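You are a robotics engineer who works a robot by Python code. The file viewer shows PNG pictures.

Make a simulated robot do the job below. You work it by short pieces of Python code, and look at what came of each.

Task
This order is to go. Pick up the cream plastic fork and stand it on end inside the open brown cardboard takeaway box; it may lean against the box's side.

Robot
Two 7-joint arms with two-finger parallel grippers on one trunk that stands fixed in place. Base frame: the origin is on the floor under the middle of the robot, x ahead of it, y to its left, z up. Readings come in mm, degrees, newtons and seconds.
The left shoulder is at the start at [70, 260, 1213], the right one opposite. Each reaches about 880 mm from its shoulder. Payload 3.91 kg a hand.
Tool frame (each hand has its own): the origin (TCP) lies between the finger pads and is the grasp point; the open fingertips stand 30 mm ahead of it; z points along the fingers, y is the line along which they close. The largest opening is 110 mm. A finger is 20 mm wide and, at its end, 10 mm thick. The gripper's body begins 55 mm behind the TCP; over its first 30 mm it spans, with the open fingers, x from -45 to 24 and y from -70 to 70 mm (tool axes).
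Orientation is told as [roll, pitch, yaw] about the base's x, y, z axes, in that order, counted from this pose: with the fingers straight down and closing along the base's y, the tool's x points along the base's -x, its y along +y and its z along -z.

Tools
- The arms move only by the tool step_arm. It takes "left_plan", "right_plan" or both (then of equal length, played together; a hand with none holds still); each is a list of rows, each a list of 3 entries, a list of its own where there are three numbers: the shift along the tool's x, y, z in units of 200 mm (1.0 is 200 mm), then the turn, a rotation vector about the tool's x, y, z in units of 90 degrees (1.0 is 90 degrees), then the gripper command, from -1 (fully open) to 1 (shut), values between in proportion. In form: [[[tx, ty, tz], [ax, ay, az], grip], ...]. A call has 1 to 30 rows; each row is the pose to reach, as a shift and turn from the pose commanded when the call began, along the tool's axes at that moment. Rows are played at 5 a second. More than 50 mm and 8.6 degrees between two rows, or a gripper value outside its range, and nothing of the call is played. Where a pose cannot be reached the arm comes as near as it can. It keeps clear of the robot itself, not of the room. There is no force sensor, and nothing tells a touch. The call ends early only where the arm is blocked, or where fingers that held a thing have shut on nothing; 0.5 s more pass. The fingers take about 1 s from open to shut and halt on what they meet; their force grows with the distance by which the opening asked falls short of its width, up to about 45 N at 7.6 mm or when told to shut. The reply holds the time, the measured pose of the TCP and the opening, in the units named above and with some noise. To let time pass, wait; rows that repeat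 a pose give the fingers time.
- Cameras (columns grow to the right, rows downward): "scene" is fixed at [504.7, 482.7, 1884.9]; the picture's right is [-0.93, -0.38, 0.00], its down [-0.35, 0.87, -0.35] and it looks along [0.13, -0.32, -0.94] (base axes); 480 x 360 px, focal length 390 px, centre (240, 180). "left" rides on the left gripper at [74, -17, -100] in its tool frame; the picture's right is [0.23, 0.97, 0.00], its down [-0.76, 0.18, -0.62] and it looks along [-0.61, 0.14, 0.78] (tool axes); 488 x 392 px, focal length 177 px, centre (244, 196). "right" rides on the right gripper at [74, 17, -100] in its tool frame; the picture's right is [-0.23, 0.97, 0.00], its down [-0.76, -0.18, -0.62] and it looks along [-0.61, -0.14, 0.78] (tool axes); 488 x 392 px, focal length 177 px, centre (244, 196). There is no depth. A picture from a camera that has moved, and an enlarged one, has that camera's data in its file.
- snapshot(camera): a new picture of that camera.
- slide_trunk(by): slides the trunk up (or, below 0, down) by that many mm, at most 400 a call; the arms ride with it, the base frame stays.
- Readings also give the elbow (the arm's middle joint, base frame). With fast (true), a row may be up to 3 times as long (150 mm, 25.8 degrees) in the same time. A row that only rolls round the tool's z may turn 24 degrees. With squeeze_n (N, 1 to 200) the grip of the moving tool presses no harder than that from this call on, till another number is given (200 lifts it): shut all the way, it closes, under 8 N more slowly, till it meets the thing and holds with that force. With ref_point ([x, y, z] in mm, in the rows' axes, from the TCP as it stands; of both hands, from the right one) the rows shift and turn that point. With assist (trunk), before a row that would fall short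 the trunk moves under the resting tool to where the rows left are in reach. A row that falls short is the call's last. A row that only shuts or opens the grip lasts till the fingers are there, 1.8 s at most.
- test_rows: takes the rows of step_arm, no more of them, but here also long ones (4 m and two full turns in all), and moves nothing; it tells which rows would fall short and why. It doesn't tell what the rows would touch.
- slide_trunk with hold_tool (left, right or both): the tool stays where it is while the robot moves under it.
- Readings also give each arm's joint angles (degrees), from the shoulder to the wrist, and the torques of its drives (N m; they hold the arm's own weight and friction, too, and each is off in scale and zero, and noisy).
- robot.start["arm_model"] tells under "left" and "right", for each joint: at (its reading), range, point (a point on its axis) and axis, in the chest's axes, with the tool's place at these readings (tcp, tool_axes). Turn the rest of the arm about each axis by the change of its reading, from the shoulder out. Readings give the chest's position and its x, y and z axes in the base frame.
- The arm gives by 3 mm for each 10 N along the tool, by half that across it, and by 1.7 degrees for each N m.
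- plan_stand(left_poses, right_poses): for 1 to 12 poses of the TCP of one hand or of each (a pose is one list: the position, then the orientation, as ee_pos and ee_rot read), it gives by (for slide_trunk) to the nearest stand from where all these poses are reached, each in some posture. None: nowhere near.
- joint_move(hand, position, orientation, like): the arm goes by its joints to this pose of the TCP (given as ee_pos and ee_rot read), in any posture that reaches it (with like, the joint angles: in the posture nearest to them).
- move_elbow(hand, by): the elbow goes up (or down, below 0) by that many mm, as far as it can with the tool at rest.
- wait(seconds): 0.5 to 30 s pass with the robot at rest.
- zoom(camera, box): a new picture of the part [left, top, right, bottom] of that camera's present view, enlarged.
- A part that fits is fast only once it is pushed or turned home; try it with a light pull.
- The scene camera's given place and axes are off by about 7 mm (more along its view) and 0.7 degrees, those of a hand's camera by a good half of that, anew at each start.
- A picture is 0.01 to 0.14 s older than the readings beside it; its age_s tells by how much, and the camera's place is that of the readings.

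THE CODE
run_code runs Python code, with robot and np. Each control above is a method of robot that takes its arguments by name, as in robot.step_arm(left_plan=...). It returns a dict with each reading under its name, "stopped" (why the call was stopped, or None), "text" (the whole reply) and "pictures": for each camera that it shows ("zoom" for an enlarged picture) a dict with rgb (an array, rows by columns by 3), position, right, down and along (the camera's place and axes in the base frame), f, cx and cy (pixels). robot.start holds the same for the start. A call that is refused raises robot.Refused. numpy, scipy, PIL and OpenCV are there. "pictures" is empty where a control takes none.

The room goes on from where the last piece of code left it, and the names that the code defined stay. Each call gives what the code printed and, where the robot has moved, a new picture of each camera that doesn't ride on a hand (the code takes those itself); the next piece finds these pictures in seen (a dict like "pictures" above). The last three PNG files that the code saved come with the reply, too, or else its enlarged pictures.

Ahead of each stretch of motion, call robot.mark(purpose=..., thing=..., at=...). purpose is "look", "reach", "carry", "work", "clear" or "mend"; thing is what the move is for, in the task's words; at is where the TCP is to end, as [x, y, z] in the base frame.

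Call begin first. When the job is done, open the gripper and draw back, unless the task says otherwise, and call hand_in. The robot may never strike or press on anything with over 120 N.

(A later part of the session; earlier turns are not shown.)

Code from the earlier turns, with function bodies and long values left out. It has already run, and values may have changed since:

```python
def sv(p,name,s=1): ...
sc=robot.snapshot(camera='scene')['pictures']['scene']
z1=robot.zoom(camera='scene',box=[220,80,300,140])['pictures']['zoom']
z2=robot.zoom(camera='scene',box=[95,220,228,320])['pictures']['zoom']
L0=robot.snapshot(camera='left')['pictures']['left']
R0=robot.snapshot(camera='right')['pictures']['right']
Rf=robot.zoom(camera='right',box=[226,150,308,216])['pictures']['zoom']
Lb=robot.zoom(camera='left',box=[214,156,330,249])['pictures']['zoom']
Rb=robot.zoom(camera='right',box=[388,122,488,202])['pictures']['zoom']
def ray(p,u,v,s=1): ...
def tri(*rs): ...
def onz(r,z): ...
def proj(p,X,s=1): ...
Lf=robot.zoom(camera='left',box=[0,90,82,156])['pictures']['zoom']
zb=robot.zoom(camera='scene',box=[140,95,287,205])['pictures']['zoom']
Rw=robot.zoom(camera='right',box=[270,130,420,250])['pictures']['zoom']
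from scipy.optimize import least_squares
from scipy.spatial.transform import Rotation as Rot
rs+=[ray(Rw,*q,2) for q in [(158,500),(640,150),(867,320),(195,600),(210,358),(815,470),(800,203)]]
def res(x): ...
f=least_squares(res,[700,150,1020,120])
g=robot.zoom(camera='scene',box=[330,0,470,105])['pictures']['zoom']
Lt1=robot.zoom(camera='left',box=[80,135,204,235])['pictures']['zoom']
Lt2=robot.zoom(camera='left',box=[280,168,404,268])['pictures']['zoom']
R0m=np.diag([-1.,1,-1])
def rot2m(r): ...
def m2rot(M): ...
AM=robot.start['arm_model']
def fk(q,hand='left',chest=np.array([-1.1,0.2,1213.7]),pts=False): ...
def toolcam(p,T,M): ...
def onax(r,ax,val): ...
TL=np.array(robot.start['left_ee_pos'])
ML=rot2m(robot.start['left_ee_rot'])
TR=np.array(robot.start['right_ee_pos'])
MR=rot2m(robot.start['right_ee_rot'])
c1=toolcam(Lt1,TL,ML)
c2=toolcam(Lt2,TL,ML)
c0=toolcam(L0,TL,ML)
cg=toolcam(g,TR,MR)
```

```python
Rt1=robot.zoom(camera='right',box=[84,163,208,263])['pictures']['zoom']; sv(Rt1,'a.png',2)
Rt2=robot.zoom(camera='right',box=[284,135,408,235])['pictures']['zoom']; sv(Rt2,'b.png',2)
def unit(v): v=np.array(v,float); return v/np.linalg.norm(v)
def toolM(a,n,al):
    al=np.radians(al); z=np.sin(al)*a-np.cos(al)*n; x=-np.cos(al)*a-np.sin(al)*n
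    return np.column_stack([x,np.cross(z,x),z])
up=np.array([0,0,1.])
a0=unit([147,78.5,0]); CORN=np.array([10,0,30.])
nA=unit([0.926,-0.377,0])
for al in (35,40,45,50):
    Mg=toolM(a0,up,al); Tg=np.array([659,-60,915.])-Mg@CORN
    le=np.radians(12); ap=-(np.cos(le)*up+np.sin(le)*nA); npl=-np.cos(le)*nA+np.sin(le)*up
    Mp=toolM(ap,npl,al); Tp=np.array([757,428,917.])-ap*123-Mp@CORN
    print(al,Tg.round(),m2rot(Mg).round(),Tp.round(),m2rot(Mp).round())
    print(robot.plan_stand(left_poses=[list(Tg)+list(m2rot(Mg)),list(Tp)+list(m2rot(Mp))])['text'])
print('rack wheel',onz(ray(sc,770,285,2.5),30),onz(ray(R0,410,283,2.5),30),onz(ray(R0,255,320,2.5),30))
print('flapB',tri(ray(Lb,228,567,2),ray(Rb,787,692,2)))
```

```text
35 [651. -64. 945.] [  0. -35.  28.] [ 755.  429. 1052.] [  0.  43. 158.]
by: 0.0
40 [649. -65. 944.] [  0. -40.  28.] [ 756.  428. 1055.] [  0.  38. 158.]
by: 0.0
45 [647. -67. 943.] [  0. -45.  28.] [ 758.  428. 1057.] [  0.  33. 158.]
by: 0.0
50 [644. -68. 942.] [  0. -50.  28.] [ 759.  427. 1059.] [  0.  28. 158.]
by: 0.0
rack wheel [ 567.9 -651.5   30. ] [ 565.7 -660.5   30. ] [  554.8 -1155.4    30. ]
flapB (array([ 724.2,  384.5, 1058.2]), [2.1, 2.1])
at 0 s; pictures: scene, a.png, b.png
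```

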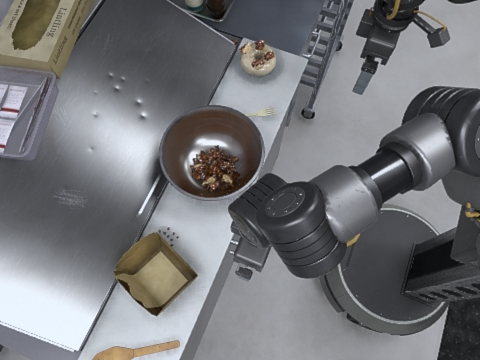

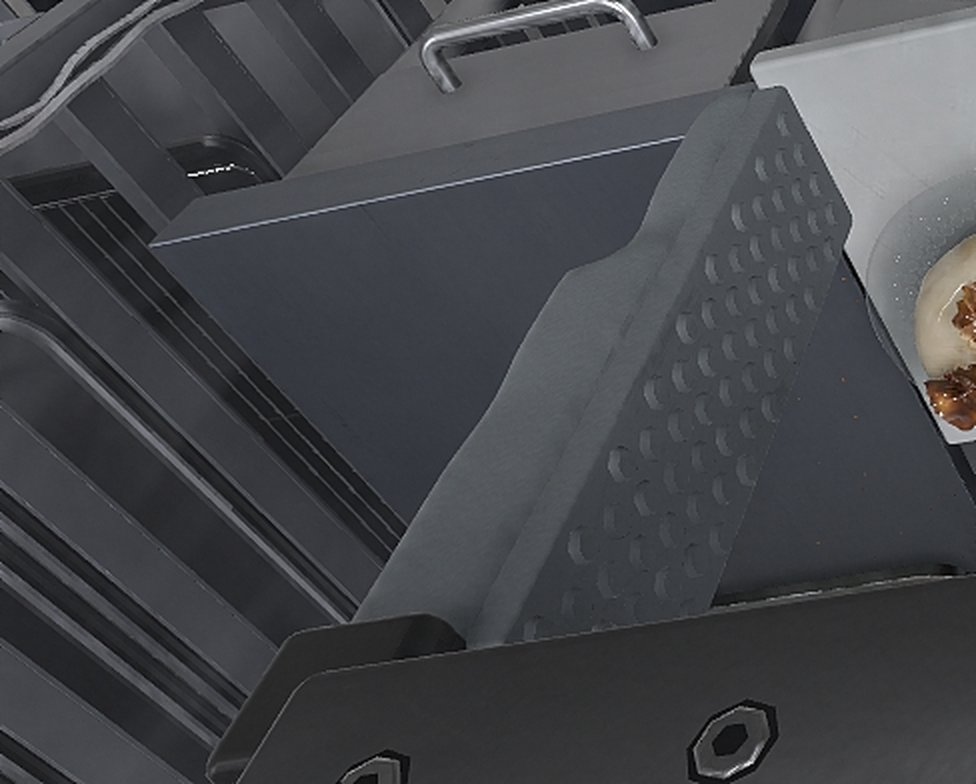

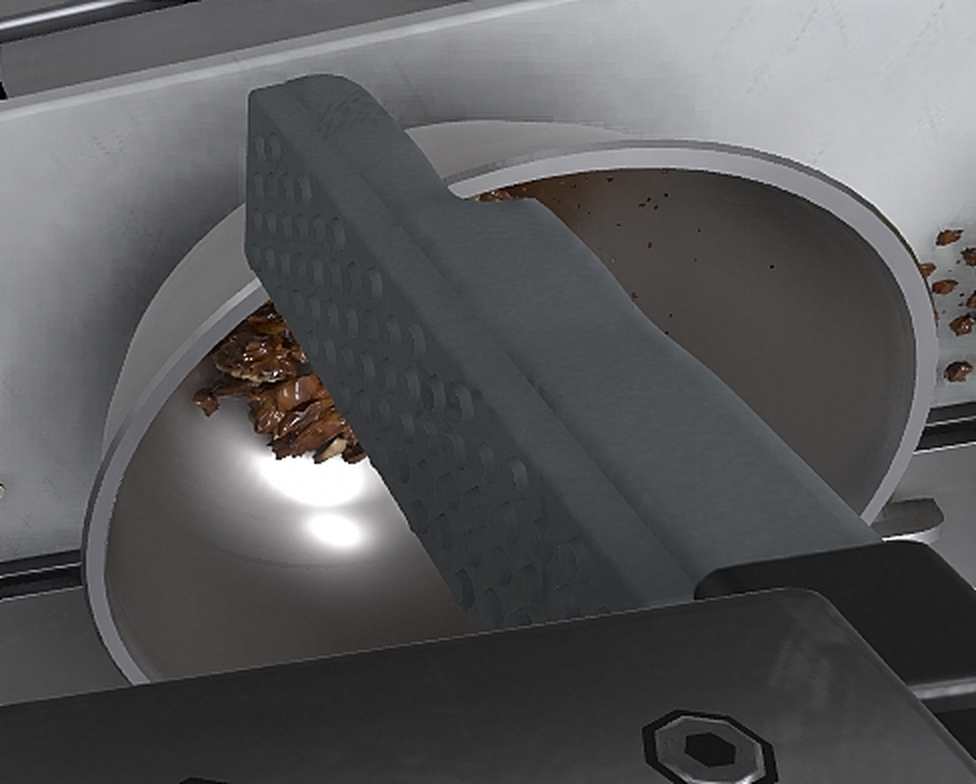

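```python
# observations: (cam, picture, u,v (2x px))
OBS={
'crumb1':[('s',z1,635,437),('r',Rf,354,176),('l',Lf,409,202)],
'crumb2':[('s',z1,461,575),('r',Rf,571,221),('l',Lf,789,411)],
't1':[('s',z1,679,326),('r',Rf,262,222),('l',Lf,162,184)],
't4':[('s',z1,689,396),('r',Rf,322,177),('l',Lf,249,151)],
'neckA':[('s',z1,412,396),('r',Rf,441,349),('l',Lf,607,516)],
'neckB':[('s',z1,414,427),('r',Rf,464,333),('l',Lf,640,509)],
'rootA':[('s',z1,536,346),('r',Rf,345,302),('l',Lf,391,378)],
'rootB':[('s',z1,546,428),('r',Rf,414,252),('l',Lf,486,345)],
'cB':[('s',z2,569,97),('l',Lb,115,228),('r',Rb,163,423)][1:]+[('s',z2,597,126)],
'cD':[('s',z2,554,143),('l',Lb,141,262),('r',Rb,193,448)],
'cC':[('s',z2,466,78),('l',Lb,97,346)],
'rimN':[('s',z2,741,400),('l',Lb,436,137),('r',Rb,886,145)],
'rimR':[('s',z2,443,88),('l',Lb,139,466),('r',Rb,383,650)],
'rimF':[('s',z2,153,365),('l',Lb,450,620)],
'botN':[('l',Lb,417,56),('r',Rb,588,92)],
'flapA1':[('s',z2,205,257),('l',Lb,368,667)],
'flapA2':[('s',z2,330,140),('l',Lb,234,606)],
'flapB':[('l',Lb,228,567),('r',Rb,787,692)],
'pap1':[('s',z2,136,402),('l',Lb,535,730)],
'pap2':[('s',z2,366,630),('l',Lb,762,544)],
}
TIPS={'l':[(Lt1,735,100,(10,-55,30)),(Lt1,739,279,(-10,-55,30)),(Lt2,234,70,(10,55,30)),(Lt2,161,205,(-10,55,30))],
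      'r':[(Rt1,783,85,(10,-55,30)),(Rt1,854,220,(-10,-55,30)),(Rt2,249,88,(10,55,30)),(Rt2,245,260,(-10,55,30))]}
POSE0={'l':(TL,ML),'r':(TR,MR)}
NOM={'l':np.array([74,-17,-100.]),'r':np.array([74,17,-100.])}
def corr(p,c,x):
    q=dict(p); Rm=Rot.from_rotvec(np.radians(x[3:6])).as_matrix()
    q['position']=p['position']+x[:3]
    for k in ('right','down','along'): q[k]=Rm@p[k]
    return q
names=list(OBS)
X0=np.concatenate([np.zeros(18)]+[tri(*[ray(p,u,v,2) for c,p,u,v in OBS[n]])[0] for n in names])
IDX={'s':0,'l':6,'r':12}
def res(X):
    r=[]
    for c,i in IDX.items():
        k=1 if c=='s' else .55
        r+=list(X[i:i+3]/(5*k))+list(X[i+3:i+6]/(0.45*k))
    for j,n in enumerate(names):
        P=X[18+3*j:21+3*j]
        for c,p,u,v in OBS[n]:
            r+=list((proj(corr(p,c,X[IDX[c]:IDX[c]+6]),P,2)-[u,v])/2.5)
    for c in 'lr':
        T,M=POSE0[c]
        for p,u,v,Pt in TIPS[c]:
            P=p['position']+M@(np.array(Pt)-NOM[c])
            r+=list((proj(corr(p,c,X[IDX[c]:IDX[c]+6]),P,2)-[u,v])/8)
    return np.array(r)
f=least_squares(res,X0); np.set_printoptions(suppress=True,linewidth=160)
print(f.x[:18].reshape(3,6).round(2), np.sqrt((f.fun**2).mean()), f.fun[-16:].round(1))
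PT={n:f.x[18+3*j:21+3*j] for j,n in enumerate(names)}
for n in names: print(n,PT[n].round(1))
CX={c:f.x[i:i+6] for c,i in IDX.items()}
Rfc=corr(Rf,'r',CX['r'])
for q in [(660,589),(696,567)]: print('end',onz(ray(Rfc,*q,2),PT['neckA'][2]))
for q in [(392,337),(452,292)]: print('shoulder',onz(ray(Rfc,*q,2),PT['neckA'][2]+3))
```

```text
[[ 0.89  1.58  1.12 -0.31  0.26  0.18]
 [-0.91  0.19 -4.02  0.22  0.12 -0.17]
 [-1.9  -2.63  0.83 -0.16 -0.2  -0.04]] 0.36608792622032316 [ 0.3  0.5  0.2  0.4  0.  -0.9 -0.6  0.2 -0.4 -0.2 -0.   0.6 -0.1 -0.6  0.  -0.2]
crumb1 [625.7 -70.3 916.5]
crumb2 [650.4 -21.  915.4]
t1 [624.6 -93.  931.8]
t4 [616.  -76.7 931.6]
neckA [677.5 -58.2 919.2]
neckB [674.3 -51.4 919.1]
rootA [654.8 -78.7 925.2]
rootB [644.6 -59.6 925.3]
cB [725.4 346.2 913.9]
cD [736.5 357.1 914.4]
cC [775.1 348.4 914.5]
rimN [629.9 417.8 985.7]
rimR [760.3 364.4 986.2]
rimF [805.  477.8 987.3]
botN [645.4 424.6 911.4]
flapA1 [ 794.3  443.7 1021.6]
flapA2 [ 775.3  397.3 1022.3]
flapB [ 725.4  385.  1054.4]
pap1 [ 784.9  490.2 1044.3]
pap2 [ 694.   520.4 1046.7]
end [769.9 -11.7 919.2]
end [764.3  -1.3 919.2]
shoulder [669.4 -69.2 922.2]
shoulder [659.7 -52.5 922.2]
at 0 s; pictures: none, as the robot has not moved
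```

```python
from scipy.spatial.transform import Slerp
from math import comb
CMD={'left':[np.array([522.6,343.0,1218.6]),R0m.copy()],'right':[np.array([453.0,-61.0,1267.0]),R0m.copy()]}
def gcmd(w): return float(np.clip(1-2*w/110,-1,1))
def rows_of(poses,start):
    T0,M0=start
    return [[(M0.T@(T-T0)/200).tolist(),(Rot.from_matrix(M0.T@M).as_rotvec(degrees=True)/90).tolist(),float(g)] for T,M,g in poses]
def bez(P,t):
    n=len(P)-1; return sum(comb(n,i)*t**i*(1-t)**(n-i)*np.array(p,float) for i,p in enumerate(P))
def ease(t,r=0.25):
    v=1/(1-r)
    return v*t*t/(2*r) if t<r else (1-v*(1-t)**2/(2*r) if t>1-r else v*(t-r/2))
def slerp(A,B,t): return A@Rot.from_rotvec(Rot.from_matrix(A.T@B).as_rotvec()*np.clip(t,0,1)).as_matrix()
def steps(poses,start):
    P=[start]+[p[:2] for p in poses]
    return max(np.linalg.norm(b[0]-a[0]) for a,b in zip(P,P[1:])).round(1),max(np.degrees(Rot.from_matrix(a[1].T@b[1]).magnitude()) for a,b in zip(P,P[1:])).round(1)
AL=50
a0=unit([146.8,78.4,0]); neck=np.array([675.9,-54.8,914.])
Mg=toolM(a0,up,AL); Tg=neck-19*a0+up*1-Mg@CORN
Tpre=Tg+up*45-a0*20
N=18
T0,M0=CMD['left']
P1=[]
for i in range(1,N+1):
    t=ease(i/N)
    P1.append((bez([T0,[560,20,1190],Tpre+up*70-a0*30,Tpre],t),slerp(M0,Mg,t*1.05),gcmd(110-(110-46)*min(1,t*1.3))))
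Tr0=CMD['right'][0]; Tr1=np.array([430,-360,1267.])
P1r=[(Tr0+(Tr1-Tr0)*ease(min(1,i/11)),R0m,-1) for i in range(1,N+1)]
print(steps(P1,CMD['left']),steps(P1r,CMD['right']),Tpre)
print(robot.test_rows(left_plan=rows_of(P1+[(Tg,Mg,0)],CMD['left']),right_plan=rows_of(P1r+[P1r[-1]],CMD['right']))['text'])
# own IK follow
rng=np.array(AM['left']['range'])
def ik(T,M,q0,w=0.02,chest=np.array([0,0,1213.])):
    def r(q):
        t,m=fk(q,chest=chest); return np.r_[t-T,Rot.from_matrix(m@M.T).as_rotvec(degrees=True)*3,(q-q0)*w,(q-rng.mean(1))/(rng[:,1]-rng[:,0])*w*40]
    s=least_squares(r,np.clip(q0,rng[:,0]+.01,rng[:,1]-.01),bounds=(rng[:,0],rng[:,1])); return s.x,np.linalg.norm(s.fun[:6])
q=np.array(AM['left']['at'])
for T,M,g_ in P1+[(Tg,Mg,0)]:
    q,e=ik(T,M,q); _,_,P=fk(q,pts=True); print(T.round(),q.round(),round(e,1),P[3].round(),P[4].round(),P[5].round())
qg=q.copy()
```

```text
(np.float64(57.2), np.float64(4.4)) (np.float64(36.3), np.float64(0.0)) [626.89703605 -80.97052026 986.94407272]
left hand would fall short: row 3, 4, 5, 6, 7, 8, 9, 10, 11, 12, 13, 14, 15, 16, 17, 18, 19 (row 3: the arm would meet the robot's body; short by 6.0 mm and 0.0 degrees; another posture of the arm reaches the last pose; with assist the robot looks for a place from which the rows are in reach)
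[ 524.  335. 1218.] [ 135.  -19.  114.   90.   83.   42. -154.] 0.0 [ 338.  166. 1465.] [ 474.  357. 1466.] [ 521.  335. 1409.]
[ 526.  312. 1215.] [ 135.  -22.  115.   92.   82.   40. -153.] 0.0 [ 332.  146. 1462.] [ 473.  332. 1464.] [ 520.  311. 1406.]
[ 531.  275. 1211.] [ 144.  -23.  132.   97.   66.   43. -154.] 0.0 [ 297.  134. 1490.] [ 465.  292. 1455.] [ 517.  271. 1401.]
[ 537.  226. 1202.] [ 149.  -23.  147.   99.   52.   43. -152.] 5.1 [ 272.  128. 1506.] [ 464.  247. 1444.] [ 518.  226. 1393.]
[ 546.  171. 1190.] [ 145.  -23.  147.   91.   63.   42. -139.] 34.8 [ 294.  128. 1489.] [ 496.  234. 1437.] [ 542.  199. 1385.]
[ 554.  120. 1174.] [ 138.  -23.  147.   76.   74.   45. -119.] 61.4 [ 327.  128. 1458.] [ 546.  204. 1428.] [ 579.  155. 1377.]
[ 562.   76. 1157.] [128. -23. 147.  54.  84.  51. -95.] 78.6 [ 365.  128. 1411.] [ 598.  149. 1412.] [ 612.   91. 1363.]
[ 571.   37. 1138.] [119. -23. 147.  37.  84.  53. -82.] 91.7 [ 390.  128. 1366.] [ 623.  106. 1386.] [ 629.   47. 1337.]
[ 579.    5. 1118.] [106. -23. 147.   9.  84.  63. -63.] 94.2 [ 417.  128. 1287.] [ 626.   39. 1343.] [ 621.  -23. 1297.]
[ 587.  -23. 1098.] [102. -23. 147.   2.  84.  64. -58.] 88.7 [ 422.  128. 1260.] [ 623.   25. 1321.] [ 614.  -37. 1276.]
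[ 595.  -44. 1077.] [100. -23. 147.   2.  84.  62. -56.] 92.1 [ 423.  128. 1252.] [ 625.   25. 1308.] [ 615.  -37. 1263.]
[ 602.  -61. 1056.] [ 99. -23. 147.   2.  84.  61. -53.] 101.6 [ 423.  128. 1243.] [ 627.   25. 1294.] [ 616.  -37. 1249.]
[ 609.  -73. 1036.] [ 97. -23. 147.   2.  83.  61. -52.] 113.9 [ 424.  128. 1233.] [ 630.   25. 1278.] [ 619.  -38. 1234.]
[ 616.  -80. 1017.] [ 95. -23. 147.   2.  77.  62. -54.] 125.1 [ 425.  128. 1220.] [ 631.   25. 1258.] [ 626.  -39. 1215.]
[ 621.  -82. 1003.] [ 94. -23. 147.   2.  74.  63. -56.] 132.8 [ 425.  128. 1210.] [ 632.   25. 1243.] [ 631.  -40. 1201.]
[624. -82. 994.] [ 93. -23. 147.   2.  71.  63. -57.] 135.8 [ 424.  128. 1204.] [ 633.   25. 1232.] [ 634.  -40. 1192.]
[626. -81. 989.] [ 92. -23. 147.   2.  70.  63. -58.] 135.2 [ 424.  128. 1200.] [ 633.   25. 1226.] [ 635.  -41. 1186.]
[627. -81. 987.] [ 92. -23. 147.   2.  70.  63. -59.] 135.0 [ 424.  128. 1199.] [ 633.   25. 1225.] [ 636.  -41. 1184.]
[645. -72. 942.] [ 87. -23. 140.   2.  61.  57. -65.] 127.7 [ 423.  131. 1171.] [ 632.   26. 1177.] [ 645.  -35. 1132.]
at 0 s; pictures: scene
```

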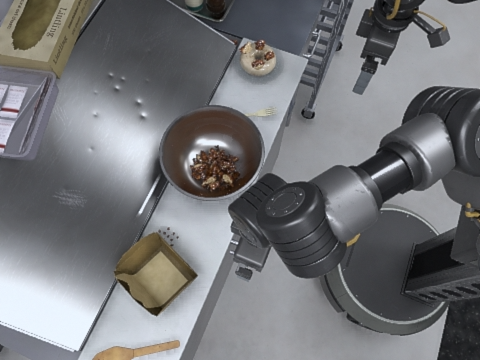

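```python
def fkfast(q,hand='left',chest=np.array([0,0,1213.])):
    m=AMN[hand]; R=np.eye(3); t=np.zeros(3); P=[]
    th=np.radians(np.array(q)-m['at'])
    for i in range(7):
        p=m['p'][i]; K=m['K'][i]
        P.append(R@p+t+chest)
        Ri=np.eye(3)+np.sin(th[i])*K+(1-np.cos(th[i]))*m['K2'][i]
        t=t+R@(p-Ri@p); R=R@Ri
    return R@m['tcp']+t+chest,R@m['M'],P
AMN={}
for h in AM:
    m=AM[h]; K=[np.cross(np.eye(3),unit(a)) for a in m['axis']]
    AMN[h]=dict(at=np.array(m['at']),p=[np.array(p) for p in m['point']],K=K,K2=[k@k for k in K],tcp=np.array(m['tcp']),M=np.array(m['tool_axes']).T)
print(fkfast(qg)[0],fk(qg,chest=np.array([0,0,1213.]))[0])
def ik(T,M,q0,w=0.01,cz=1213.,hand='left',wc=0):
    ch=np.array([0,0,cz])
    def r(q):
        t,m,_=fkfast(q,hand,ch); return np.r_[t-T,(m-M).ravel()*120,(q-q0)*w,((q-rng.mean(1))/(rng[:,1]-rng[:,0])*2)**3*wc]
    s=least_squares(r,np.clip(q0,rng[:,0]+.01,rng[:,1]-.01),bounds=(rng[:,0],rng[:,1]),max_nfev=60); return s.x,np.linalg.norm(s.fun[:12])
rs_=np.random.default_rng(0)
def sols(T,M,n=40,**k):
    out=[]
    for i in range(n):
        q,e=ik(T,M,rs_.uniform(rng[:,0],rng[:,1]),w=0.002,**k)
        if e<1: out.append(q)
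    out.sort(key=lambda q:q[2]); return out
le=np.radians(12); ap=-(np.cos(le)*up+np.sin(le)*nA); npl=-np.cos(le)*nA+np.sin(le)*up
Mp=toolM(ap,npl,AL); Tp=np.array([757,430,917.])-ap*123-Mp@CORN
print(Mp[:,2])
for nm,T,M in (('grasp',Tg,Mg),('place',Tp,Mp)):
    print(nm)
    for q in sols(T,M):
        P=fkfast(q)[2]; print(q.round(),P[3].round(),P[4].round(),P[5].round())
```

```text
[691.97080292 -21.54009482 946.99364109] [691.97080292 -21.54009482 946.99364109]
[ 0.43481655 -0.17702575 -0.88294759]
grasp
[ 60. -20. -83.  52.  57. -99.  42.] [ 371.  102. 1044.] [ 468. -108. 1012.] [ 516. -140. 1064.]
[  60.  -19.  -83.   53.   56. -100.   43.] [ 372.  105. 1044.] [ 469. -106. 1013.] [ 516. -140. 1064.]
[  60.  -18.  -82.   56.   48. -100.   50.] [ 376.  114. 1043.] [ 470.  -98. 1018.] [ 516. -140. 1064.]
[ 59. -23. -82.  47.  67. -97.  31.] [ 361.   84. 1045.] [ 466. -122. 1008.] [ 516. -140. 1064.]
[ 59. -23. -82.  47.  67. -97.  31.] [ 361.   84. 1045.] [ 466. -122. 1008.] [ 516. -140. 1064.]
[  60.  -14.  -75.   63.   17. -101.   75.] [ 384.  137. 1038.] [ 481.  -76. 1040.] [ 516. -140. 1064.]
[  60.  -14.  -75.   63.   16. -101.   76.] [ 384.  138. 1038.] [ 481.  -75. 1040.] [ 516. -140. 1064.]
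[  59.  -14.  -73.   64.    9. -101.   82.] [ 384.  140. 1038.] [ 485.  -72. 1046.] [ 516. -140. 1064.]
[  59.  -14.  -65.   63.  -16. -101.  100.] [ 385.  138. 1040.] [ 499.  -65. 1065.] [ 516. -140. 1064.]
[  60.  -16.  -61.   61.  -31. -101.  112.] [ 385.  132. 1045.] [ 509.  -64. 1076.] [ 516. -140. 1064.]
[  60.  -16.  -61.   61.  -33. -101.  113.] [ 385.  131. 1046.] [ 510.  -64. 1078.] [ 516. -140. 1064.]
[ 67. -22. -58.  44. -71. -94. 150.] [ 391.   96. 1094.] [ 540.  -84. 1112.] [ 516. -140. 1064.]
[ 65. -21. -56.  47. -67. -97. 145.] [ 390.  102. 1083.] [ 537.  -78. 1106.] [ 516. -140. 1064.]
place
[ 113.   30. -147.   51.  -29.   38.  -67.] [ 390.  432. 1322.] [ 619.  439. 1273.] [ 677.  463. 1227.]
[ 113.   30. -147.   51.  -29.   38.  -67.] [ 390.  432. 1322.] [ 619.  439. 1273.] [ 677.  463. 1227.]
[ 112.   30. -143.   50.  -33.   37.  -70.] [ 391.  434. 1318.] [ 621.  438. 1274.] [ 677.  463. 1227.]
[ 111.   31. -138.   49.  -38.   35.  -75.] [ 392.  435. 1311.] [ 624.  437. 1277.] [ 677.  463. 1227.]
[ 110.   31. -134.   47.  -42.   34.  -79.] [ 393.  436. 1306.] [ 626.  437. 1279.] [ 677.  463. 1227.]
[ 105.   31. -118.   39.  -57.   28.  -93.] [ 401.  431. 1286.] [ 635.  440. 1288.] [ 677.  463. 1227.]
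[ 105.   31. -117.   39.  -57.   28.  -93.] [ 401.  431. 1285.] [ 635.  440. 1288.] [ 677.  463. 1227.]
[ 104.   31. -115.   38.  -59.   27.  -95.] [ 402.  430. 1283.] [ 636.  441. 1289.] [ 677.  463. 1227.]
[ 103.   31. -113.   37.  -60.   26.  -97.] [ 404.  428. 1280.] [ 637.  442. 1290.] [ 677.  463. 1227.]
[ 103.   30. -111.   35.  -61.   25.  -98.] [ 405.  427. 1278.] [ 638.  443. 1291.] [ 677.  463. 1227.]
[  98.   17. -111.    2.  -72.   34. -118.] [ 438.  343. 1254.] [ 651.  431. 1293.] [ 677.  463. 1227.]
[  99.   19. -105.    5.  -72.   28. -119.] [ 435.  353. 1260.] [ 650.  439. 1296.] [ 677.  463. 1227.]
[ 100.   29. -101.   28.  -68.   20. -107.] [ 412.  415. 1269.] [ 642.  450. 1295.] [ 677.  463. 1227.]
[ 100.   28. -100.   27.  -69.   19. -108.] [ 413.  413. 1269.] [ 642.  450. 1295.] [ 677.  463. 1227.]
[ 100.   28. -100.   27.  -69.   19. -108.] [ 413.  413. 1268.] [ 642.  451. 1295.] [ 677.  463. 1227.]
[  99.   27.  -97.   24.  -70.   17. -111.] [ 416.  407. 1267.] [ 643.  453. 1296.] [ 677.  463. 1227.]
[  91.   26.  -25.    7.  -73.  -45. -148.] [ 416.  413. 1250.] [ 626.  515. 1254.] [ 677.  463. 1227.]
[ 74.   9.  14.  44.  50. -97.  94.] [ 436.  328. 1139.] [ 647.  392. 1216.] [ 677.  463. 1227.]
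[ 76.   9.  15.  40.  56. -95.  88.] [ 438.  327. 1151.] [ 653.  389. 1222.] [ 677.  463. 1227.]
[ 76.   9.  15.  39.  57. -94.  87.] [ 439.  326. 1155.] [ 654.  389. 1224.] [ 677.  463. 1227.]
[  68.    9.   20.   54.   15. -100.  124.] [ 426.  332. 1103.] [ 624.  416. 1194.] [ 677.  463. 1227.]
[ 82.   8.  21.  31.  66. -86.  76.] [ 443.  324. 1187.] [ 662.  388. 1240.] [ 677.  463. 1227.]
[ 82.   8.  23.  30.  67. -85.  75.] [ 443.  325. 1191.] [ 663.  388. 1242.] [ 677.  463. 1227.]
[  68.    9.   24.   55.   -1. -101.  137.] [ 424.  334. 1099.] [ 618.  430. 1188.] [ 677.  463. 1227.]
[  68.    9.   26.   55.   -7. -100.  142.] [ 424.  336. 1099.] [ 616.  437. 1186.] [ 677.  463. 1227.]
[  68.   10.   29.   53.  -18. -100.  151.] [ 424.  340. 1101.] [ 614.  448. 1183.] [ 677.  463. 1227.]
[ 71.  13.  33.  47. -43. -98. 172.] [ 424.  359. 1117.] [ 616.  476. 1181.] [ 677.  463. 1227.]
[ 96.  13.  60.   7.  73. -45.  60.] [ 430.  369. 1266.] [ 657.  420. 1288.] [ 677.  463. 1227.]
[ 97.  15.  64.   2.  72. -40.  62.] [ 424.  385. 1271.] [ 653.  425. 1290.] [ 677.  463. 1227.]
[101.  16. 125.  18.  73.  16.  28.] [ 422.  392. 1267.] [ 633.  491. 1284.] [ 677.  463. 1227.]
[100.  18. 125.  14.  73.  17.  31.] [ 419.  402. 1259.] [ 633.  493. 1284.] [ 677.  463. 1227.]
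[104.  15. 129.  26.  69.  18.  22.] [ 424.  380. 1279.] [ 630.  492. 1281.] [ 677.  463. 1227.]
[106.  14. 135.  32.  65.  23.  15.] [ 424.  373. 1292.] [ 625.  492. 1276.] [ 677.  463. 1227.]
[108.  14. 140.  36.  61.  26.  10.] [ 422.  371. 1300.] [ 621.  491. 1273.] [ 677.  463. 1227.]
[110.  15. 147.  41.  54.  30.   2.] [ 419.  371. 1312.] [ 617.  489. 1268.] [ 677.  463. 1227.]
[110.  15. 147.  41.  54.  30.   2.] [ 419.  371. 1312.] [ 617.  489. 1268.] [ 677.  463. 1227.]
at 0 s; pictures: none, as the robot has not moved
```

```python
FL=np.diag([-1.,-1,1]); CORN=np.array([-10,0,30.])
def gp(AL):
    Mg=toolM(a0,up,AL)@FL; Tg=neck-19*a0+up*1.5-Mg@CORN
    Mp=toolM(ap,npl,AL)@FL; Tp=np.array([757,430,917.])-ap*122-Mp@CORN
    return Tg,Mg,Tp,Mp
for AL in (30,35,40,45):
    Tg,Mg,Tp,Mp=gp(AL)
    qg,e=ik(Tg,Mg,np.array([60,-14,-70,63,0,-100,-90.]),wc=1)
    qh,e2=ik(Tg+up*190-a0*60,Mg,qg,wc=1)
    qp,e3=ik(Tp,Mp,np.array([68,9,24,55,0,-100,-40.]),wc=1)
    print(AL,qg.round(),qh.round(),qp.round(),np.round([e,e2,e3],1),np.degrees(Rot.from_matrix(Mg.T@Mp).magnitude()).round())
AL=40; Tg,Mg,Tp,Mp=gp(AL)
Th=Tg+up*180-a0*50
qg,e=ik(Tg,Mg,np.array([60,-14,-70,63,0,-100,-90.]),wc=1)
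qh,e=ik(Th,Mg,qg,wc=1); q0=np.array(AM['left']['at'])
print(Th,m2rot(Mg),qh.round())
for t in np.linspace(0,1,11):
    T,M,P=fkfast(q0+(qh-q0)*t); d=unit(Th-TL)
    print(round(t,1),T.round(),M[:,2].round(2),P[3].round(),P[4].round(),P[5].round(),np.linalg.norm(np.cross(T-TL,d)).round())
```

```text
30 [  56.  -19.  -44.   58.   -7. -102. -102.] [  68.  -23.  -44.   70.    8. -115. -117.] [ 63.   0.  47.  71.  -8. -94. -52.] [ 0.  40.7  0. ] 141.0
35 [  56.  -17.  -50.   61.   -6. -102. -100.] [  68.  -23.  -45.   70.    2. -115. -111.] [ 63.   3.  41.  68.  -6. -96. -49.] [ 0.  37.9  0. ] 141.0
40 [  57.  -16.  -57.   62.   -5. -101.  -97.] [  68.  -22.  -49.   72.   -0. -115. -107.] [ 64.   5.  35.  64.  -4. -98. -47.] [ 0. 36.  0.] 141.0
45 [  58.  -15.  -63.   63.   -4. -101.  -93.] [  69.  -20.  -54.   75.   -0. -115. -105.] [ 65.   7.  30.  60.  -3. -99. -44.] [ 0.  34.2  0. ] 141.0
[ 604.78336439  -92.78054654 1124.90920939] [   0.           40.         -151.89511053] [  68.  -21.  -49.   71.   -0. -115. -107.]
0.0 [ 523.  343. 1218.] [ 0.  0. -1.] [ 341.  173. 1464.] [ 476.  365. 1466.] [ 523.  343. 1408.] 1.0
0.1 [ 567.  436. 1247.] [ 0.25  0.26 -0.93] [ 363.  173. 1438.] [ 468.  378. 1482.] [ 519.  387. 1424.] 62.0
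0.2 [ 596.  514. 1319.] [ 0.45  0.56 -0.7 ] [ 382.  171. 1409.] [ 464.  370. 1500.] [ 511.  408. 1452.] 124.0
0.3 [ 618.  542. 1423.] [ 0.59  0.73 -0.34] [ 398.  166. 1379.] [ 466.  343. 1516.] [ 506.  403. 1487.] 210.0
0.4 [ 643.  500. 1530.] [0.72 0.7  0.05] [ 411.  159. 1346.] [ 474.  298. 1523.] [ 507.  368. 1521.] 315.0
0.5 [ 675.  391. 1600.] [0.84 0.45 0.3 ] [ 420.  150. 1310.] [ 486.  240. 1516.] [ 515.  306. 1543.] 403.0
0.6 [ 707.  242. 1603.] [0.94 0.1  0.32] [ 425.  140. 1272.] [ 500.  172. 1491.] [ 528.  223. 1543.] 436.0
0.7 [ 726.   90. 1532.] [ 0.98 -0.19  0.09] [ 426.  130. 1232.] [ 511.  100. 1447.] [ 540.  125. 1515.] 397.0
0.8 [ 719.  -28. 1403.] [ 0.92 -0.28 -0.28] [ 422.  119. 1189.] [ 515.   30. 1385.] [ 544.   24. 1456.] 291.0
0.9 [ 683.  -91. 1253.] [ 0.78 -0.12 -0.61] [ 412.  110. 1146.] [ 507.  -33. 1306.] [ 534.  -69. 1369.] 149.0
1.0 [ 625. -102. 1118.] [ 0.63  0.22 -0.74] [ 397.  101. 1103.] [ 484.  -84. 1216.] [ 505. -145. 1259.] 18.0
at 0 s; pictures: none, as the robot has not moved
```

```python
import time
t0=time.time()
def marg(q): return np.minimum(q-rng[:,0],rng[:,1]-q)
seeds={'A':[60,-14,-60,63,0,-100,-90.],'B':[100,-10,-140,40,-60,50,-170.],'C':[70,-18,-90,30,60,-70,-120.],'D':[70,-18,-40,30,-60,-80,-30.]}
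for cz in (1213,1290,1350):
  for AL in (30,40,50):
    Tg,Mg,Tp,Mp=gp(AL)
    for k in 'AB':
        qg,e=ik(Tg,Mg,np.array(seeds[k]),wc=1,cz=cz)
        if e>2 and k=='B': qg,e=ik(Tg,Mg@FL,np.array(seeds[k][:6]+[0]),wc=1,cz=cz)
        qh,e2=ik(Tg+up*120-a0*50,Mg,qg,wc=1,cz=cz)
        qp,e3=ik(Tp+up*140,Mp,np.array([68,9,24,55,0,-100,-40.]),wc=1,cz=cz)
        print(cz,AL,k,qg.round(),qh.round(),qp.round(),np.round([e,e2,e3],1))
print(time.time()-t0)
```

```text
1213 30 A [  56.  -19.  -44.   58.   -8. -102. -102.] [  62.  -23.  -43.   68.   -0. -115. -109.] [  75.    5.   37.   68.   -0. -103.  -49.] [ 0.  16.8  0. ]
1213 30 B [ 73. -23. -42.  30. -74. -83. -38.] [ 85. -23. -40.  30. -84. -72. -32.] [  75.    5.   37.   68.   -0. -103.  -49.] [ 0.  66.8  0. ]
1213 40 A [  57.  -16.  -56.   62.   -6. -101.  -96.] [  63.  -20.  -53.   73.   -0. -115. -104.] [  78.    9.   28.   59.   -0. -106.  -43.] [ 0.  13.6  0. ]
1213 40 B [  59.  -18.  -47.   57.  -40. -101.  -69.] [  63.  -20.  -53.   73.   -0. -115. -104.] [  78.    9.   28.   59.   -0. -106.  -43.] [ 0.2 13.6  0. ]
1213 50 A [  59.  -14.  -69.   64.   -4. -101.  -89.] [  65.  -17.  -64.   75.   -0. -115.  -98.] [  84.   12.   19.   46.   -1. -107.  -39.] [ 0.  11.4  0. ]
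1213 50 B [  59.  -14.  -68.   64.   -7. -101.  -86.] [  65.  -17.  -64.   75.   -0. -115.  -98.] [  84.   12.   19.   46.   -1. -107.  -39.] [ 0.  11.4  0. ]
1290 30 A [ 54. -18. -48.  50. -13. -91. -93.] [  56.  -21.  -46.   68.   -3. -112. -103.] [ 68.   2.  42.  71.  -3. -99. -52.] [0. 0. 0.]
1290 30 B [ 65. -20. -51.  34. -55. -79. -51.] [ 69. -23. -35.  43. -84. -90. -31.] [ 68.   2.  42.  71.  -3. -99. -52.] [ 0.  40.7  0. ]
1290 40 A [ 54. -16. -62.  54.  -8. -92. -89.] [  57.  -18.  -58.   71.   -2. -112.  -98.] [  70.    7.   32.   63.   -1. -103.  -46.] [0. 0. 0.]
1290 40 B [ 54. -16. -61.  54. -12. -91. -85.] [  57.  -18.  -57.   71.   -4. -112.  -96.] [  70.    7.   32.   63.   -1. -103.  -46.] [0. 0. 0.]
1290 50 A [ 56. -15. -75.  55.  -3. -92. -83.] [  60.  -16.  -69.   72.   -2. -112.  -91.] [  74.   10.   22.   53.   -1. -105.  -41.] [0. 0. 0.]
1290 50 B [ 55. -15. -76.  55.   4. -92. -90.] [  60.  -16.  -71.   72.    2. -112.  -94.] [  74.   10.   22.   53.   -1. -105.  -41.] [0. 0. 0.]
1350 30 A [ 53. -19. -53.  40. -12. -81. -90.] [  52.  -19.  -48.   65.   -8. -106.  -97.] [ 63.   0.  47.  71.  -8. -95. -52.] [0. 0. 0.]
1350 30 B [ 55. -19. -53.  38. -21. -80. -81.] [  52.  -20.  -46.   64.  -14. -106.  -93.] [ 63.   0.  47.  71.  -8. -95. -52.] [0. 0. 0.]
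1350 40 A [ 53. -18. -66.  43.  -6. -82. -85.] [  54.  -17.  -61.   67.   -5. -105.  -91.] [ 64.   5.  35.  64.  -4. -98. -47.] [0. 0. 0.]
1350 40 B [ 53. -18. -66.  43.  -7. -82. -85.] [  54.  -17.  -61.   67.   -5. -105.  -91.] [ 64.   5.  35.  64.  -4. -98. -47.] [0. 0. 0.]
1350 50 A [ 53. -18. -80.  43.  -1. -83. -80.] [  57.  -16.  -73.   68.   -3. -106.  -85.] [  68.    9.   25.   55.   -2. -101.  -42.] [0. 0. 0.]
1350 50 B [ 53. -18. -80.  43.   3. -83. -84.] [  57.  -16.  -74.   68.   -0. -106.  -87.] [  68.    9.   25.   55.   -2. -101.  -42.] [0. 0. 0.]
1.0916039943695068
at 0 s; pictures: none, as the robot has not moved
```

```python
DZ=125; cz=1213.+DZ; ch=np.array([0,0,cz])
AL=40; Tg,Mg,Tp,Mp=gp(AL)
Th=Tg+up*110-a0*45
qh,e=ik(Th,Mg,np.array(seeds['A']),wc=1,cz=cz); print(qh.round(),e)
def optpath(q0,q1,n=14,lam=0.5,mu=40):
    def r(x):
        Q=np.vstack([q0,x.reshape(-1,7),q1]); F=[fkfast(q,'left',ch) for q in Q]
        T=np.array([f[0] for f in F]); M=np.array([f[1].ravel() for f in F])
        return np.r_[np.diff(Q,axis=0).ravel(),lam*np.diff(T,axis=0).ravel(),mu*np.diff(M,axis=0).ravel()]
    x0=np.array([q0+(q1-q0)*t for t in np.linspace(0,1,n+1)[1:-1]])
    s=least_squares(r,x0.ravel(),bounds=(np.tile(rng[:,0]+3,n-1),np.tile(rng[:,1]-3,n-1)),max_nfev=40)
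    return np.vstack([q0,s.x.reshape(-1,7),q1])
Q=optpath(q0,qh)
for q in Q:
    T,M,P=fkfast(q,'left',ch); print(q.round(),T.round(),M[:,2].round(2),M[:,0].round(2),P[3].round(),P[4].round())
from scipy.interpolate import CubicSpline
cs=CubicSpline(np.linspace(0,1,len(Q)),Q)
PP=[fkfast(cs(i/28),'left',ch)[:2]+(0,) for i in range(1,29)]+[(Tg,Mg,0)]
st=[CMD['left'][0]+up*DZ,CMD['left'][1]]
print(steps(PP[:-1],st))
r=robot.test_rows(left_plan=rows_of(PP,st)); print({k:v for k,v in r.items() if k!='pictures'})
```

```text
[  54.  -17.  -61.   67.   -2. -105.  -94.] 0.008029172454545009
[ 135.  -18.  114.   89.   84.   42. -155.] [ 523.  343. 1344.] [ 0.  0. -1.] [-1.  0. -0.] [ 341.  173. 1589.] [ 476.  365. 1591.]
[ 128.  -19.  113.   83.   81.   33. -156.] [ 578.  325. 1311.] [ 0.1   0.03 -0.99] [-0.99  0.09 -0.09] [ 365.  161. 1556.] [ 517.  338. 1562.]
[ 121.  -20.  110.   76.   81.   22. -156.] [ 631.  307. 1280.] [ 0.19  0.02 -0.98] [-0.96  0.21 -0.18] [ 388.  158. 1518.] [ 557.  319. 1532.]
[ 114.  -20.  105.   67.   81.   11. -155.] [ 680.  287. 1248.] [ 0.28 -0.01 -0.96] [-0.91  0.32 -0.27] [ 408.  159. 1477.] [ 594.  299. 1500.]
[ 105.  -20.   97.   57.   81.   -2. -154.] [ 723.  263. 1218.] [ 0.37 -0.04 -0.93] [-0.82  0.45 -0.35] [ 424.  160. 1432.] [ 626.  273. 1467.]
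[  97.  -20.   82.   47.   81.  -18. -151.] [ 754.  235. 1191.] [ 0.43 -0.09 -0.9 ] [-0.71  0.58 -0.4 ] [ 433.  160. 1387.] [ 649.  237. 1434.]
[  89.  -20.   64.   40.   81.  -36. -147.] [ 766.  202. 1168.] [ 0.44 -0.14 -0.89] [-0.58  0.71 -0.4 ] [ 435.  157. 1349.] [ 660.  193. 1402.]
[  83.  -20.   44.   35.   77.  -53. -143.] [ 771.  168. 1147.] [ 0.43 -0.18 -0.88] [-0.43  0.82 -0.38] [ 433.  151. 1315.] [ 661.  150. 1364.]
[  76.  -20.   24.   34.   70.  -70. -138.] [ 769.  133. 1128.] [ 0.39 -0.21 -0.9 ] [-0.25  0.91 -0.32] [ 426.  143. 1281.] [ 654.  111. 1325.]
[  70.  -20.    6.   38.   60.  -82. -131.] [ 758.   94. 1112.] [ 0.34 -0.18 -0.92] [-0.05  0.98 -0.22] [ 415.  134. 1245.] [ 638.   75. 1289.]
[  64.  -20.  -10.   43.   48.  -91. -124.] [ 739.   55. 1098.] [ 0.3  -0.11 -0.95] [ 0.15  0.99 -0.07] [ 403.  128. 1212.] [ 615.   41. 1260.]
[  60.  -19.  -25.   50.   36.  -97. -116.] [ 713.   16. 1086.] [ 0.3   0.   -0.95] [0.34 0.93 0.11] [ 390.  127. 1185.] [ 586.    9. 1236.]
[  57.  -18.  -38.   56.   23. -101. -109.] [ 682.  -21. 1075.] [ 0.34  0.13 -0.93] [0.51 0.81 0.3 ] [ 380.  127. 1164.] [ 552.  -22. 1216.]
[  55.  -17.  -50.   62.   10. -103. -101.] [ 647.  -56. 1065.] [ 0.44  0.24 -0.87] [0.63 0.61 0.49] [ 372.  128. 1150.] [ 515.  -51. 1198.]
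[  54.  -17.  -61.   67.   -2. -105.  -94.] [ 609.  -90. 1055.] [ 0.57  0.3  -0.77] [0.68 0.36 0.64] [ 366.  126. 1142.] [ 474.  -78. 1182.]
(np.float64(33.7), np.float64(8.7))
{'stopped': None, 'text': 'left hand would fall short: row 22, 23, 24, 25, 26, 27, 28, 29 (row 22: joint 2, 4, 7 at its end (1 is at the shoulder); short by 15.0 mm and 5.0 degrees; another posture of the arm reaches the last pose; with assist the robot looks for a place from which the rows are in reach)', 'left hand would fall short': 'row 22, 23, 24, 25, 26, 27, 28, 29 (row 22: joint 2, 4, 7 at its end (1 is at the shoulder); short by 15.0 mm and 5.0 degrees; another posture of the arm reaches the last pose; with assist the robot looks for a place from which the rows are in reach)'}
at 0 s; pictures: scene
```

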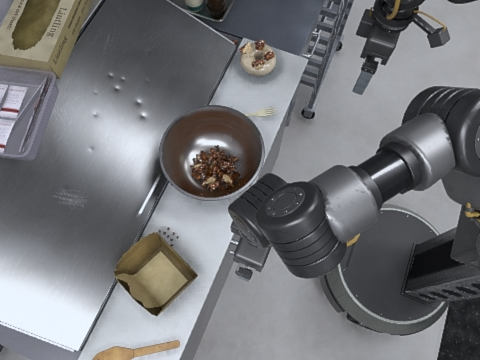

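```python
def fkJ(q,chest):
    m=AMN['left']; R=np.eye(3); t=np.zeros(3); P=[];A=[]
    th=np.radians(np.array(q)-m['at'])
    for i in range(7):
        p=m['p'][i]; K=m['K'][i]
        P.append(R@p+t+chest); A.append(R@np.array([K[2,1],K[0,2],K[1,0]]))
        Ri=np.eye(3)+np.sin(th[i])*K+(1-np.cos(th[i]))*m['K2'][i]
        t=t+R@(p-Ri@p); R=R@Ri
    T=R@m['tcp']+t+chest; A=np.array(A); P=np.array(P)
    return T,R@m['M'],np.vstack([np.cross(A,T-P).T/1000,A.T])
def nullv(q):
    J=fkJ(q,ch)[2]; v=np.array([(-1)**i*np.linalg.det(np.delete(J,i,1)) for i in range(7)]); return v/np.linalg.norm(v)
def optpath2(q0,Qi,Te,Me,lam=0.3,mu=30,nu=4,mg=4):
    n=len(Qi)-1
    def r(x):
        Q=np.vstack([q0,x.reshape(-1,7)]); F=[fkfast(q,'left',ch) for q in Q]
        T=np.array([f[0] for f in F]); M=np.array([f[1].ravel() for f in F]); D=np.diff(Q,axis=0)
        nn=[nullv((a+b)/2)@(b-a) for a,b in zip(Q,Q[1:])]
        return np.r_[np.hstack([D,lam*np.diff(T,axis=0),mu*np.diff(M,axis=0),nu*np.array(nn)[:,None]]).ravel(),3*(T[-1]-Te),400*(M[-1]-Me.ravel()),0.15*(Q[-1]-qh)]
    S=np.zeros((20*n+19,7*n))
    for i in range(n): S[20*i:20*i+20,max(0,7*(i-1)):7*(i+1)]=1
    S[20*n:,-7:]=1
    lo=np.tile(rng[:,0]+mg,n);hi=np.tile(rng[:,1]-mg,n)
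    s=least_squares(r,np.clip(Qi[1:].ravel(),lo+.01,hi-.01),bounds=(lo,hi),jac_sparsity=S,max_nfev=60)
    return np.vstack([q0,s.x.reshape(-1,7)])
RES={}
for lam,nu in ((0.4,2),(0.4,5)):
    t0=time.time()
    Q2=optpath2(q0,Q,Th,Mg,lam=lam,nu=nu); RES[lam,nu]=Q2
    for a,q in zip(Q2,Q2[1:]):
        T,M,P=fkfast(q,'left',ch); print(q.round(),T.round(),M[:,2].round(2),round(nullv((a+q)/2)@(q-a),1))
    cs=CubicSpline(np.linspace(0,1,len(Q2)),Q2)
    PP=[fkfast(cs(i/28),'left',ch)[:2]+(0,) for i in range(1,29)]+[(Tg,Mg,0)]
    print(steps(PP[:-1],st),robot.test_rows(left_plan=rows_of(PP,st))['text'],time.time()-t0)
```

```text
[ 131.  -19.  113.   93.   78.   22. -157.] [ 575.  338. 1311.] [ 0.26 -0.07 -0.96] 3.6
[ 126.  -19.  114.   97.   74.    1. -158.] [ 626.  333. 1280.] [ 0.5  -0.12 -0.86] 3.7
[ 120.  -19.  116.   98.   69.  -21. -159.] [ 674.  328. 1251.] [ 0.71 -0.15 -0.68] 4.0
[ 112.  -19.  119.   96.   63.  -44. -159.] [ 716.  319. 1223.] [ 0.87 -0.18 -0.46] 4.5
[ 103.  -19.  120.   91.   56.  -67. -163.] [ 743.  301. 1199.] [ 0.95 -0.26 -0.19] 6.0
[  90.  -19.  106.   81.   61.  -84. -168.] [ 753.  275. 1181.] [ 0.89 -0.45 -0.05] 4.9
[  78.  -19.   83.   71.   62.  -95. -166.] [ 751.  242. 1165.] [ 0.75 -0.65 -0.12] 1.5
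[  69.  -19.   59.   67.   61. -102. -162.] [ 741.  201. 1150.] [ 0.58 -0.75 -0.32] 0.8
[  62.  -19.   35.   66.   59. -105. -158.] [ 726.  153. 1136.] [ 0.42 -0.72 -0.54] 0.7
[  58.  -18.   13.   66.   57. -107. -153.] [ 709.  103. 1121.] [ 0.3  -0.59 -0.75] 0.6
[  55.  -17.  -10.   65.   55. -108. -148.] [ 689.   53. 1106.] [ 0.25 -0.37 -0.9 ] 0.5
[  55.  -16.  -32.   64.   52. -107. -143.] [ 666.    4. 1089.] [ 0.28 -0.11 -0.95] 0.5
[  56.  -17.  -54.   62.   50. -107. -137.] [ 639.  -44. 1072.] [ 0.39  0.13 -0.91] 0.5
[  57.  -19.  -76.   60.   47. -106. -132.] [ 610.  -89. 1055.] [ 0.56  0.3  -0.77] 0.5
(np.float64(31.0), np.float64(10.7)) left hand would fall short: row 29 (row 29: the arm would meet the robot's body; short by 39.0 mm and 0.0 degrees; another posture of the arm reaches the last pose; with assist the robot looks for a place from which the rows are in reach) 3.385355234146118
[ 132.  -19.  115.   95.   76.   23. -156.] [ 572.  336. 1311.] [ 0.26 -0.07 -0.96] 0.6
[ 128.  -19.  118.   99.   70.    3. -157.] [ 620.  331. 1279.] [ 0.5  -0.11 -0.86] 0.7
[ 123.  -19.  122.  101.   64.  -19. -157.] [ 665.  325. 1249.] [ 0.71 -0.13 -0.69] 0.7
[ 116.  -19.  126.  100.   56.  -42. -156.] [ 706.  315. 1221.] [ 0.87 -0.14 -0.47] 0.8
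[ 108.  -19.  130.   96.   47.  -64. -161.] [ 734.  296. 1197.] [ 0.96 -0.19 -0.2 ] 1.2
[  95.  -19.  118.   85.   54.  -82. -168.] [ 749.  272. 1177.] [ 0.93 -0.38 -0.02] 0.9
[  82.  -19.   95.   73.   57.  -93. -166.] [ 754.  245. 1160.] [ 0.79 -0.61 -0.04] 0.2
[  72.  -19.   69.   66.   57. -101. -162.] [ 745.  206. 1146.] [ 0.6  -0.76 -0.23] 0.1
[  65.  -19.   44.   64.   55. -105. -158.] [ 731.  160. 1132.] [ 0.42 -0.77 -0.48] 0.1
[  59.  -19.   20.   64.   54. -106. -153.] [ 713.  109. 1118.] [ 0.29 -0.64 -0.71] 0.1
[  56.  -18.   -5.   64.   52. -107. -148.] [ 693.   58. 1103.] [ 0.22 -0.41 -0.88] 0.1
[  55.  -17.  -29.   63.   50. -107. -143.] [ 668.    7. 1088.] [ 0.25 -0.14 -0.96] 0.1
[  55.  -17.  -52.   62.   49. -107. -137.] [ 641.  -43. 1072.] [ 0.37  0.12 -0.92] 0.1
[  57.  -19.  -76.   60.   46. -106. -131.] [ 610.  -90. 1055.] [ 0.56  0.3  -0.77] 0.1
(np.float64(29.8), np.float64(11.2)) left hand would fall short: row 29 (row 29: the arm would meet the robot's body; short by 19.0 mm and 0.0 degrees; another posture of the arm reaches the last pose; with assist the robot looks for a place from which the rows are in reach) 4.923418045043945
at 0 s; pictures: scene
```

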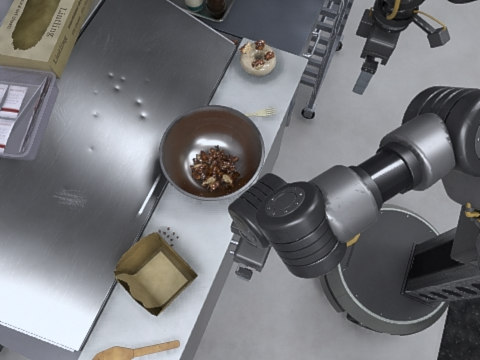

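```python
def carry(Tg,Mg,Tp,Mp,n=26):
    G0=Tg+Mg@CORN; G1=Tp+Mp@CORN+up*95-nA*12
    out=[]
    for i in range(1,n+1):
        t=ease(i/n,0.15)
        G=bez([G0,G0+[-5,-15,210],[760,60,1260],[775,440,1290],G1+up*110,G1],t)
        s=np.clip((t-0.12)/0.8,0,1); s=ease(s,0.2)
        M=slerp(Mg,Mp,s); out.append((G-M@CORN,M,1))
    return out
for AL in (40,45):
  Tg,Mg,Tp,Mp=gp(AL); FOOT=CORN+Mg.T@(a0*122)
  for cz_ in (1290,1338):
    q,e=ik(Tg,Mg,np.array(seeds['A']),wc=1,cz=cz_); E=[];J=[]
    for T,M,_ in carry(Tg,Mg,Tp,Mp):
        q,e=ik(T,M,q,cz=cz_); E.append(round(e)); J.append(round(q[5]))
    print(AL,cz_,E,J,q.round())
for T,M,_ in carry(Tg,Mg,Tp,Mp): print(T.round(),M[:,2].round(2),(T+M@FOOT).round())
```

```text
40 1290 [0, 0, 0, 0, 0, 0, 0, 0, 1, 6, 9, 9, 8, 5, 1, 0, 0, 0, 0, 0, 0, 0, 0, 0, 0, 0] [-92, -95, -98, -102, -106, -109, -112, -114, -115, -115, -115, -115, -115, -115, -115, -114, -112, -111, -109, -108, -106, -105, -104, -102, -102, -101] [  65.    6.   28.   66.   19. -101.  -64.]
40 1338 [0, 0, 0, 0, 0, 0, 0, 0, 0, 0, 0, 0, 0, 0, 0, 0, 0, 0, 0, 0, 0, 0, 0, 0, 0, 0] [-85, -88, -92, -97, -101, -104, -107, -110, -112, -113, -114, -115, -114, -114, -113, -112, -110, -109, -107, -105, -103, -101, -100, -98, -97, -97] [ 62.   5.  29.  65.  30. -97. -76.]
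45 1290 [0, 0, 0, 0, 0, 0, 0, 0, 1, 6, 9, 10, 9, 7, 3, 0, 0, 0, 0, 0, 0, 0, 0, 0, 0, 0] [-93, -95, -98, -102, -106, -108, -111, -113, -115, -115, -115, -115, -115, -115, -115, -114, -113, -112, -110, -109, -108, -106, -105, -104, -103, -103] [  66.    8.   23.   62.   19. -103.  -61.]
45 1338 [0, 0, 0, 0, 0, 0, 0, 0, 0, 0, 0, 0, 0, 0, 0, 0, 0, 0, 0, 0, 0, 0, 0, 0, 0, 0] [-85, -88, -92, -97, -101, -104, -107, -110, -112, -113, -114, -115, -115, -114, -114, -112, -111, -110, -108, -106, -105, -103, -101, -100, -99, -98] [ 63.   7.  23.  60.  33. -98. -74.]
[647. -71. 950.] [ 0.62  0.33 -0.71] [767.  -7. 922.]
[647. -71. 968.] [ 0.62  0.33 -0.71] [767.  -7. 939.]
[648. -70. 997.] [ 0.62  0.33 -0.71] [768.  -6. 968.]
[ 652.  -64. 1034.] [ 0.62  0.33 -0.71] [ 772.    0. 1006.]
[ 660.  -50. 1074.] [ 0.62  0.33 -0.71] [ 779.   14. 1045.]
[ 669.  -30. 1110.] [ 0.61  0.33 -0.72] [ 786.   37. 1079.]
[ 679.   -4. 1142.] [ 0.59  0.33 -0.74] [ 792.   69. 1108.]
[ 689.   28. 1171.] [ 0.56  0.32 -0.76] [ 794.  109. 1130.]
[ 700.   64. 1196.] [ 0.53  0.3  -0.8 ] [ 794.  153. 1146.]
[ 710.  103. 1218.] [ 0.49  0.27 -0.83] [ 792.  197. 1157.]
[ 719.  144. 1235.] [ 0.47  0.24 -0.85] [ 789.  241. 1164.]
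[ 727.  186. 1249.] [ 0.44  0.19 -0.88] [ 785.  282. 1167.]
[ 734.  227. 1259.] [ 0.43  0.15 -0.89] [ 780.  320. 1166.]
[ 739.  267. 1265.] [ 0.41  0.1  -0.9 ] [ 774.  353. 1162.]
[ 743.  303. 1268.] [ 0.41  0.05 -0.91] [ 768.  381. 1156.]
[ 746.  337. 1267.] [ 0.41 -0.01 -0.91] [ 762.  404. 1146.]
[ 747.  365. 1263.] [ 0.42 -0.06 -0.9 ] [ 757.  420. 1135.]
[ 748.  389. 1255.] [ 0.44 -0.11 -0.89] [ 752.  429. 1122.]
[ 748.  407. 1244.] [ 0.46 -0.15 -0.87] [ 749.  432. 1108.]
[ 748.  420. 1231.] [ 0.48 -0.18 -0.86] [ 747.  432. 1093.]
[ 747.  428. 1215.] [ 0.5  -0.2  -0.84] [ 746.  432. 1076.]
[ 747.  433. 1197.] [ 0.5  -0.21 -0.84] [ 746.  433. 1058.]
[ 747.  434. 1178.] [ 0.5  -0.21 -0.84] [ 746.  434. 1039.]
[ 747.  434. 1163.] [ 0.5  -0.21 -0.84] [ 746.  435. 1024.]
[ 746.  434. 1154.] [ 0.5  -0.21 -0.84] [ 746.  435. 1015.]
[ 746.  434. 1151.] [ 0.5  -0.21 -0.84] [ 746.  435. 1012.]
at 0 s; pictures: none, as the robot has not moved
```

```python
DZ=90; cz=1213.+DZ; ch=np.array([0,0,cz]); AL=45; Tg,Mg,Tp,Mp=gp(AL)
Th=Tg+up*100-a0*35
qh,e=ik(Th,Mg,np.array(seeds['A']),wc=1,cz=cz); print(qh.round(),e,Th)
Q=optpath(q0,qh)
st=[CMD['left'][0]+up*DZ,CMD['left'][1]]; str_=[CMD['right'][0]+up*DZ,CMD['right'][1]]
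def grid(xs,ys,zs): return [(x,y,z) for x in xs for y in ys for z in zs]
def gpts(w): return np.array(grid((-10,10),(-w/2-10,w/2+10),(30,0,-30))+grid((-24,24),(-55,-25,0,25,55),(-55,-85,-120))+grid((-45,),(-32,0,32),(-75,-125))+grid((62,98),(-35,0),(-80,-130))+grid((-55,0,55),(-55,0,55),(-150,-190,-240)),float)
ang=np.linspace(0,2*np.pi,80); OB=[(716+128*np.cos(a),138+128*np.sin(a),1024) for a in ang]
for A,B in (((630,418,986),(668,407,1056)),((668,407,1056),(725,385,1056)),((725,385,1056),(760,364,986)),((775,397,1022),(794,444,1022)),((785,490,1047),(694,520,1047)),((640,440,1030),(665,500,1030)),((690,-190,970),(760,-190,970))):
    OB+=list(np.linspace(A,B,12))
OB=np.array(OB)
def clear(T,M,w=60):
    X=T+gpts(w)@M.T; return np.linalg.norm(X[:,None]-OB[None],axis=2).min()
RES={}
for lam,nu in ((0.3,0.6),(0.3,1.0),(0.3,1.5),(0.3,2.5)):
    Q2=optpath2(q0,Q,Th,Mg,lam=lam,nu=nu,mg=6); RES[lam,nu]=Q2
    cs=CubicSpline(np.linspace(0,1,len(Q2)),Q2)
    PP=[fkfast(cs(i/26),'left',ch)[:2]+(0,) for i in range(1,27)]+[(Tg,Mg,0),(Tg+[0,-10,-10],Mg,0),(Tg+[0,-20,-20],Mg,0),(Tg+[0,-30,-30],Mg,0)]
    PR=[(str_[0]+np.array([-20,-270,0])*ease(min(1,i/14)),R0m,-1) for i in range(1,31)]
    print(lam,nu,Q2[-1].round(),'maxtilt',round(max(np.degrees(np.arccos(-p[1][2,2])) for p in PP)),'clear',round(min(clear(*p[:2]) for p in PP[:26])),steps(PP[:26],st))
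    print('  ',robot.test_rows(left_plan=rows_of(PP,st),right_plan=rows_of(PR,str_))['text'])
```

```text
[  57.  -16.  -65.   68.   -2. -107.  -93.] 0.008060213504837462 [ 615.79273064  -86.900885   1043.78427125]
0.3 0.6 [  60.  -17.  -79.   64.   41. -107. -124.] maxtilt 45 clear 5 (np.float64(45.4), np.float64(8.8))
   left hand would fall short: row 16, 30 (row 16: joint 2, 7 at its end (1 is at the shoulder); short by 21.0 mm and 5.0 degrees; the last pose is in reach with the trunk moved by -150.0 mm; with assist the robot looks for a place from which the rows are in reach)
0.3 1.0 [  60.  -17.  -79.   64.   41. -107. -124.] maxtilt 53 clear 10 (np.float64(46.6), np.float64(9.6))
   left hand would fall short: row 27, 29, 30 (row 27: the arm would meet the robot's body; short by 35.0 mm and 0.0 degrees; the last pose is in reach with the trunk moved by -150.0 mm; with assist the robot looks for a place from which the rows are in reach)
0.3 1.5 [  60.  -17.  -79.   64.   40. -107. -124.] maxtilt 77 clear 14 (np.float64(40.0), np.float64(10.4))
   left hand would fall short: row 28, 29, 30 (row 28: the arm would meet the robot's body; short by 8.0 mm and 0.0 degrees; the last pose is in reach with the trunk moved by -150.0 mm; with assist the robot looks for a place from which the rows are in reach)
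0.3 2.5 [  60.  -17.  -78.   64.   39. -107. -123.] maxtilt 85 clear 14 (np.float64(38.1), np.float64(11.1))
   left hand would fall short: row 28, 29, 30 (row 28: the arm would meet the robot's body; short by 5.0 mm and 0.0 degrees; the last pose is in reach with the trunk moved by -150.0 mm; with assist the robot looks for a place from which the rows are in reach)
at 0 s; pictures: scene
```

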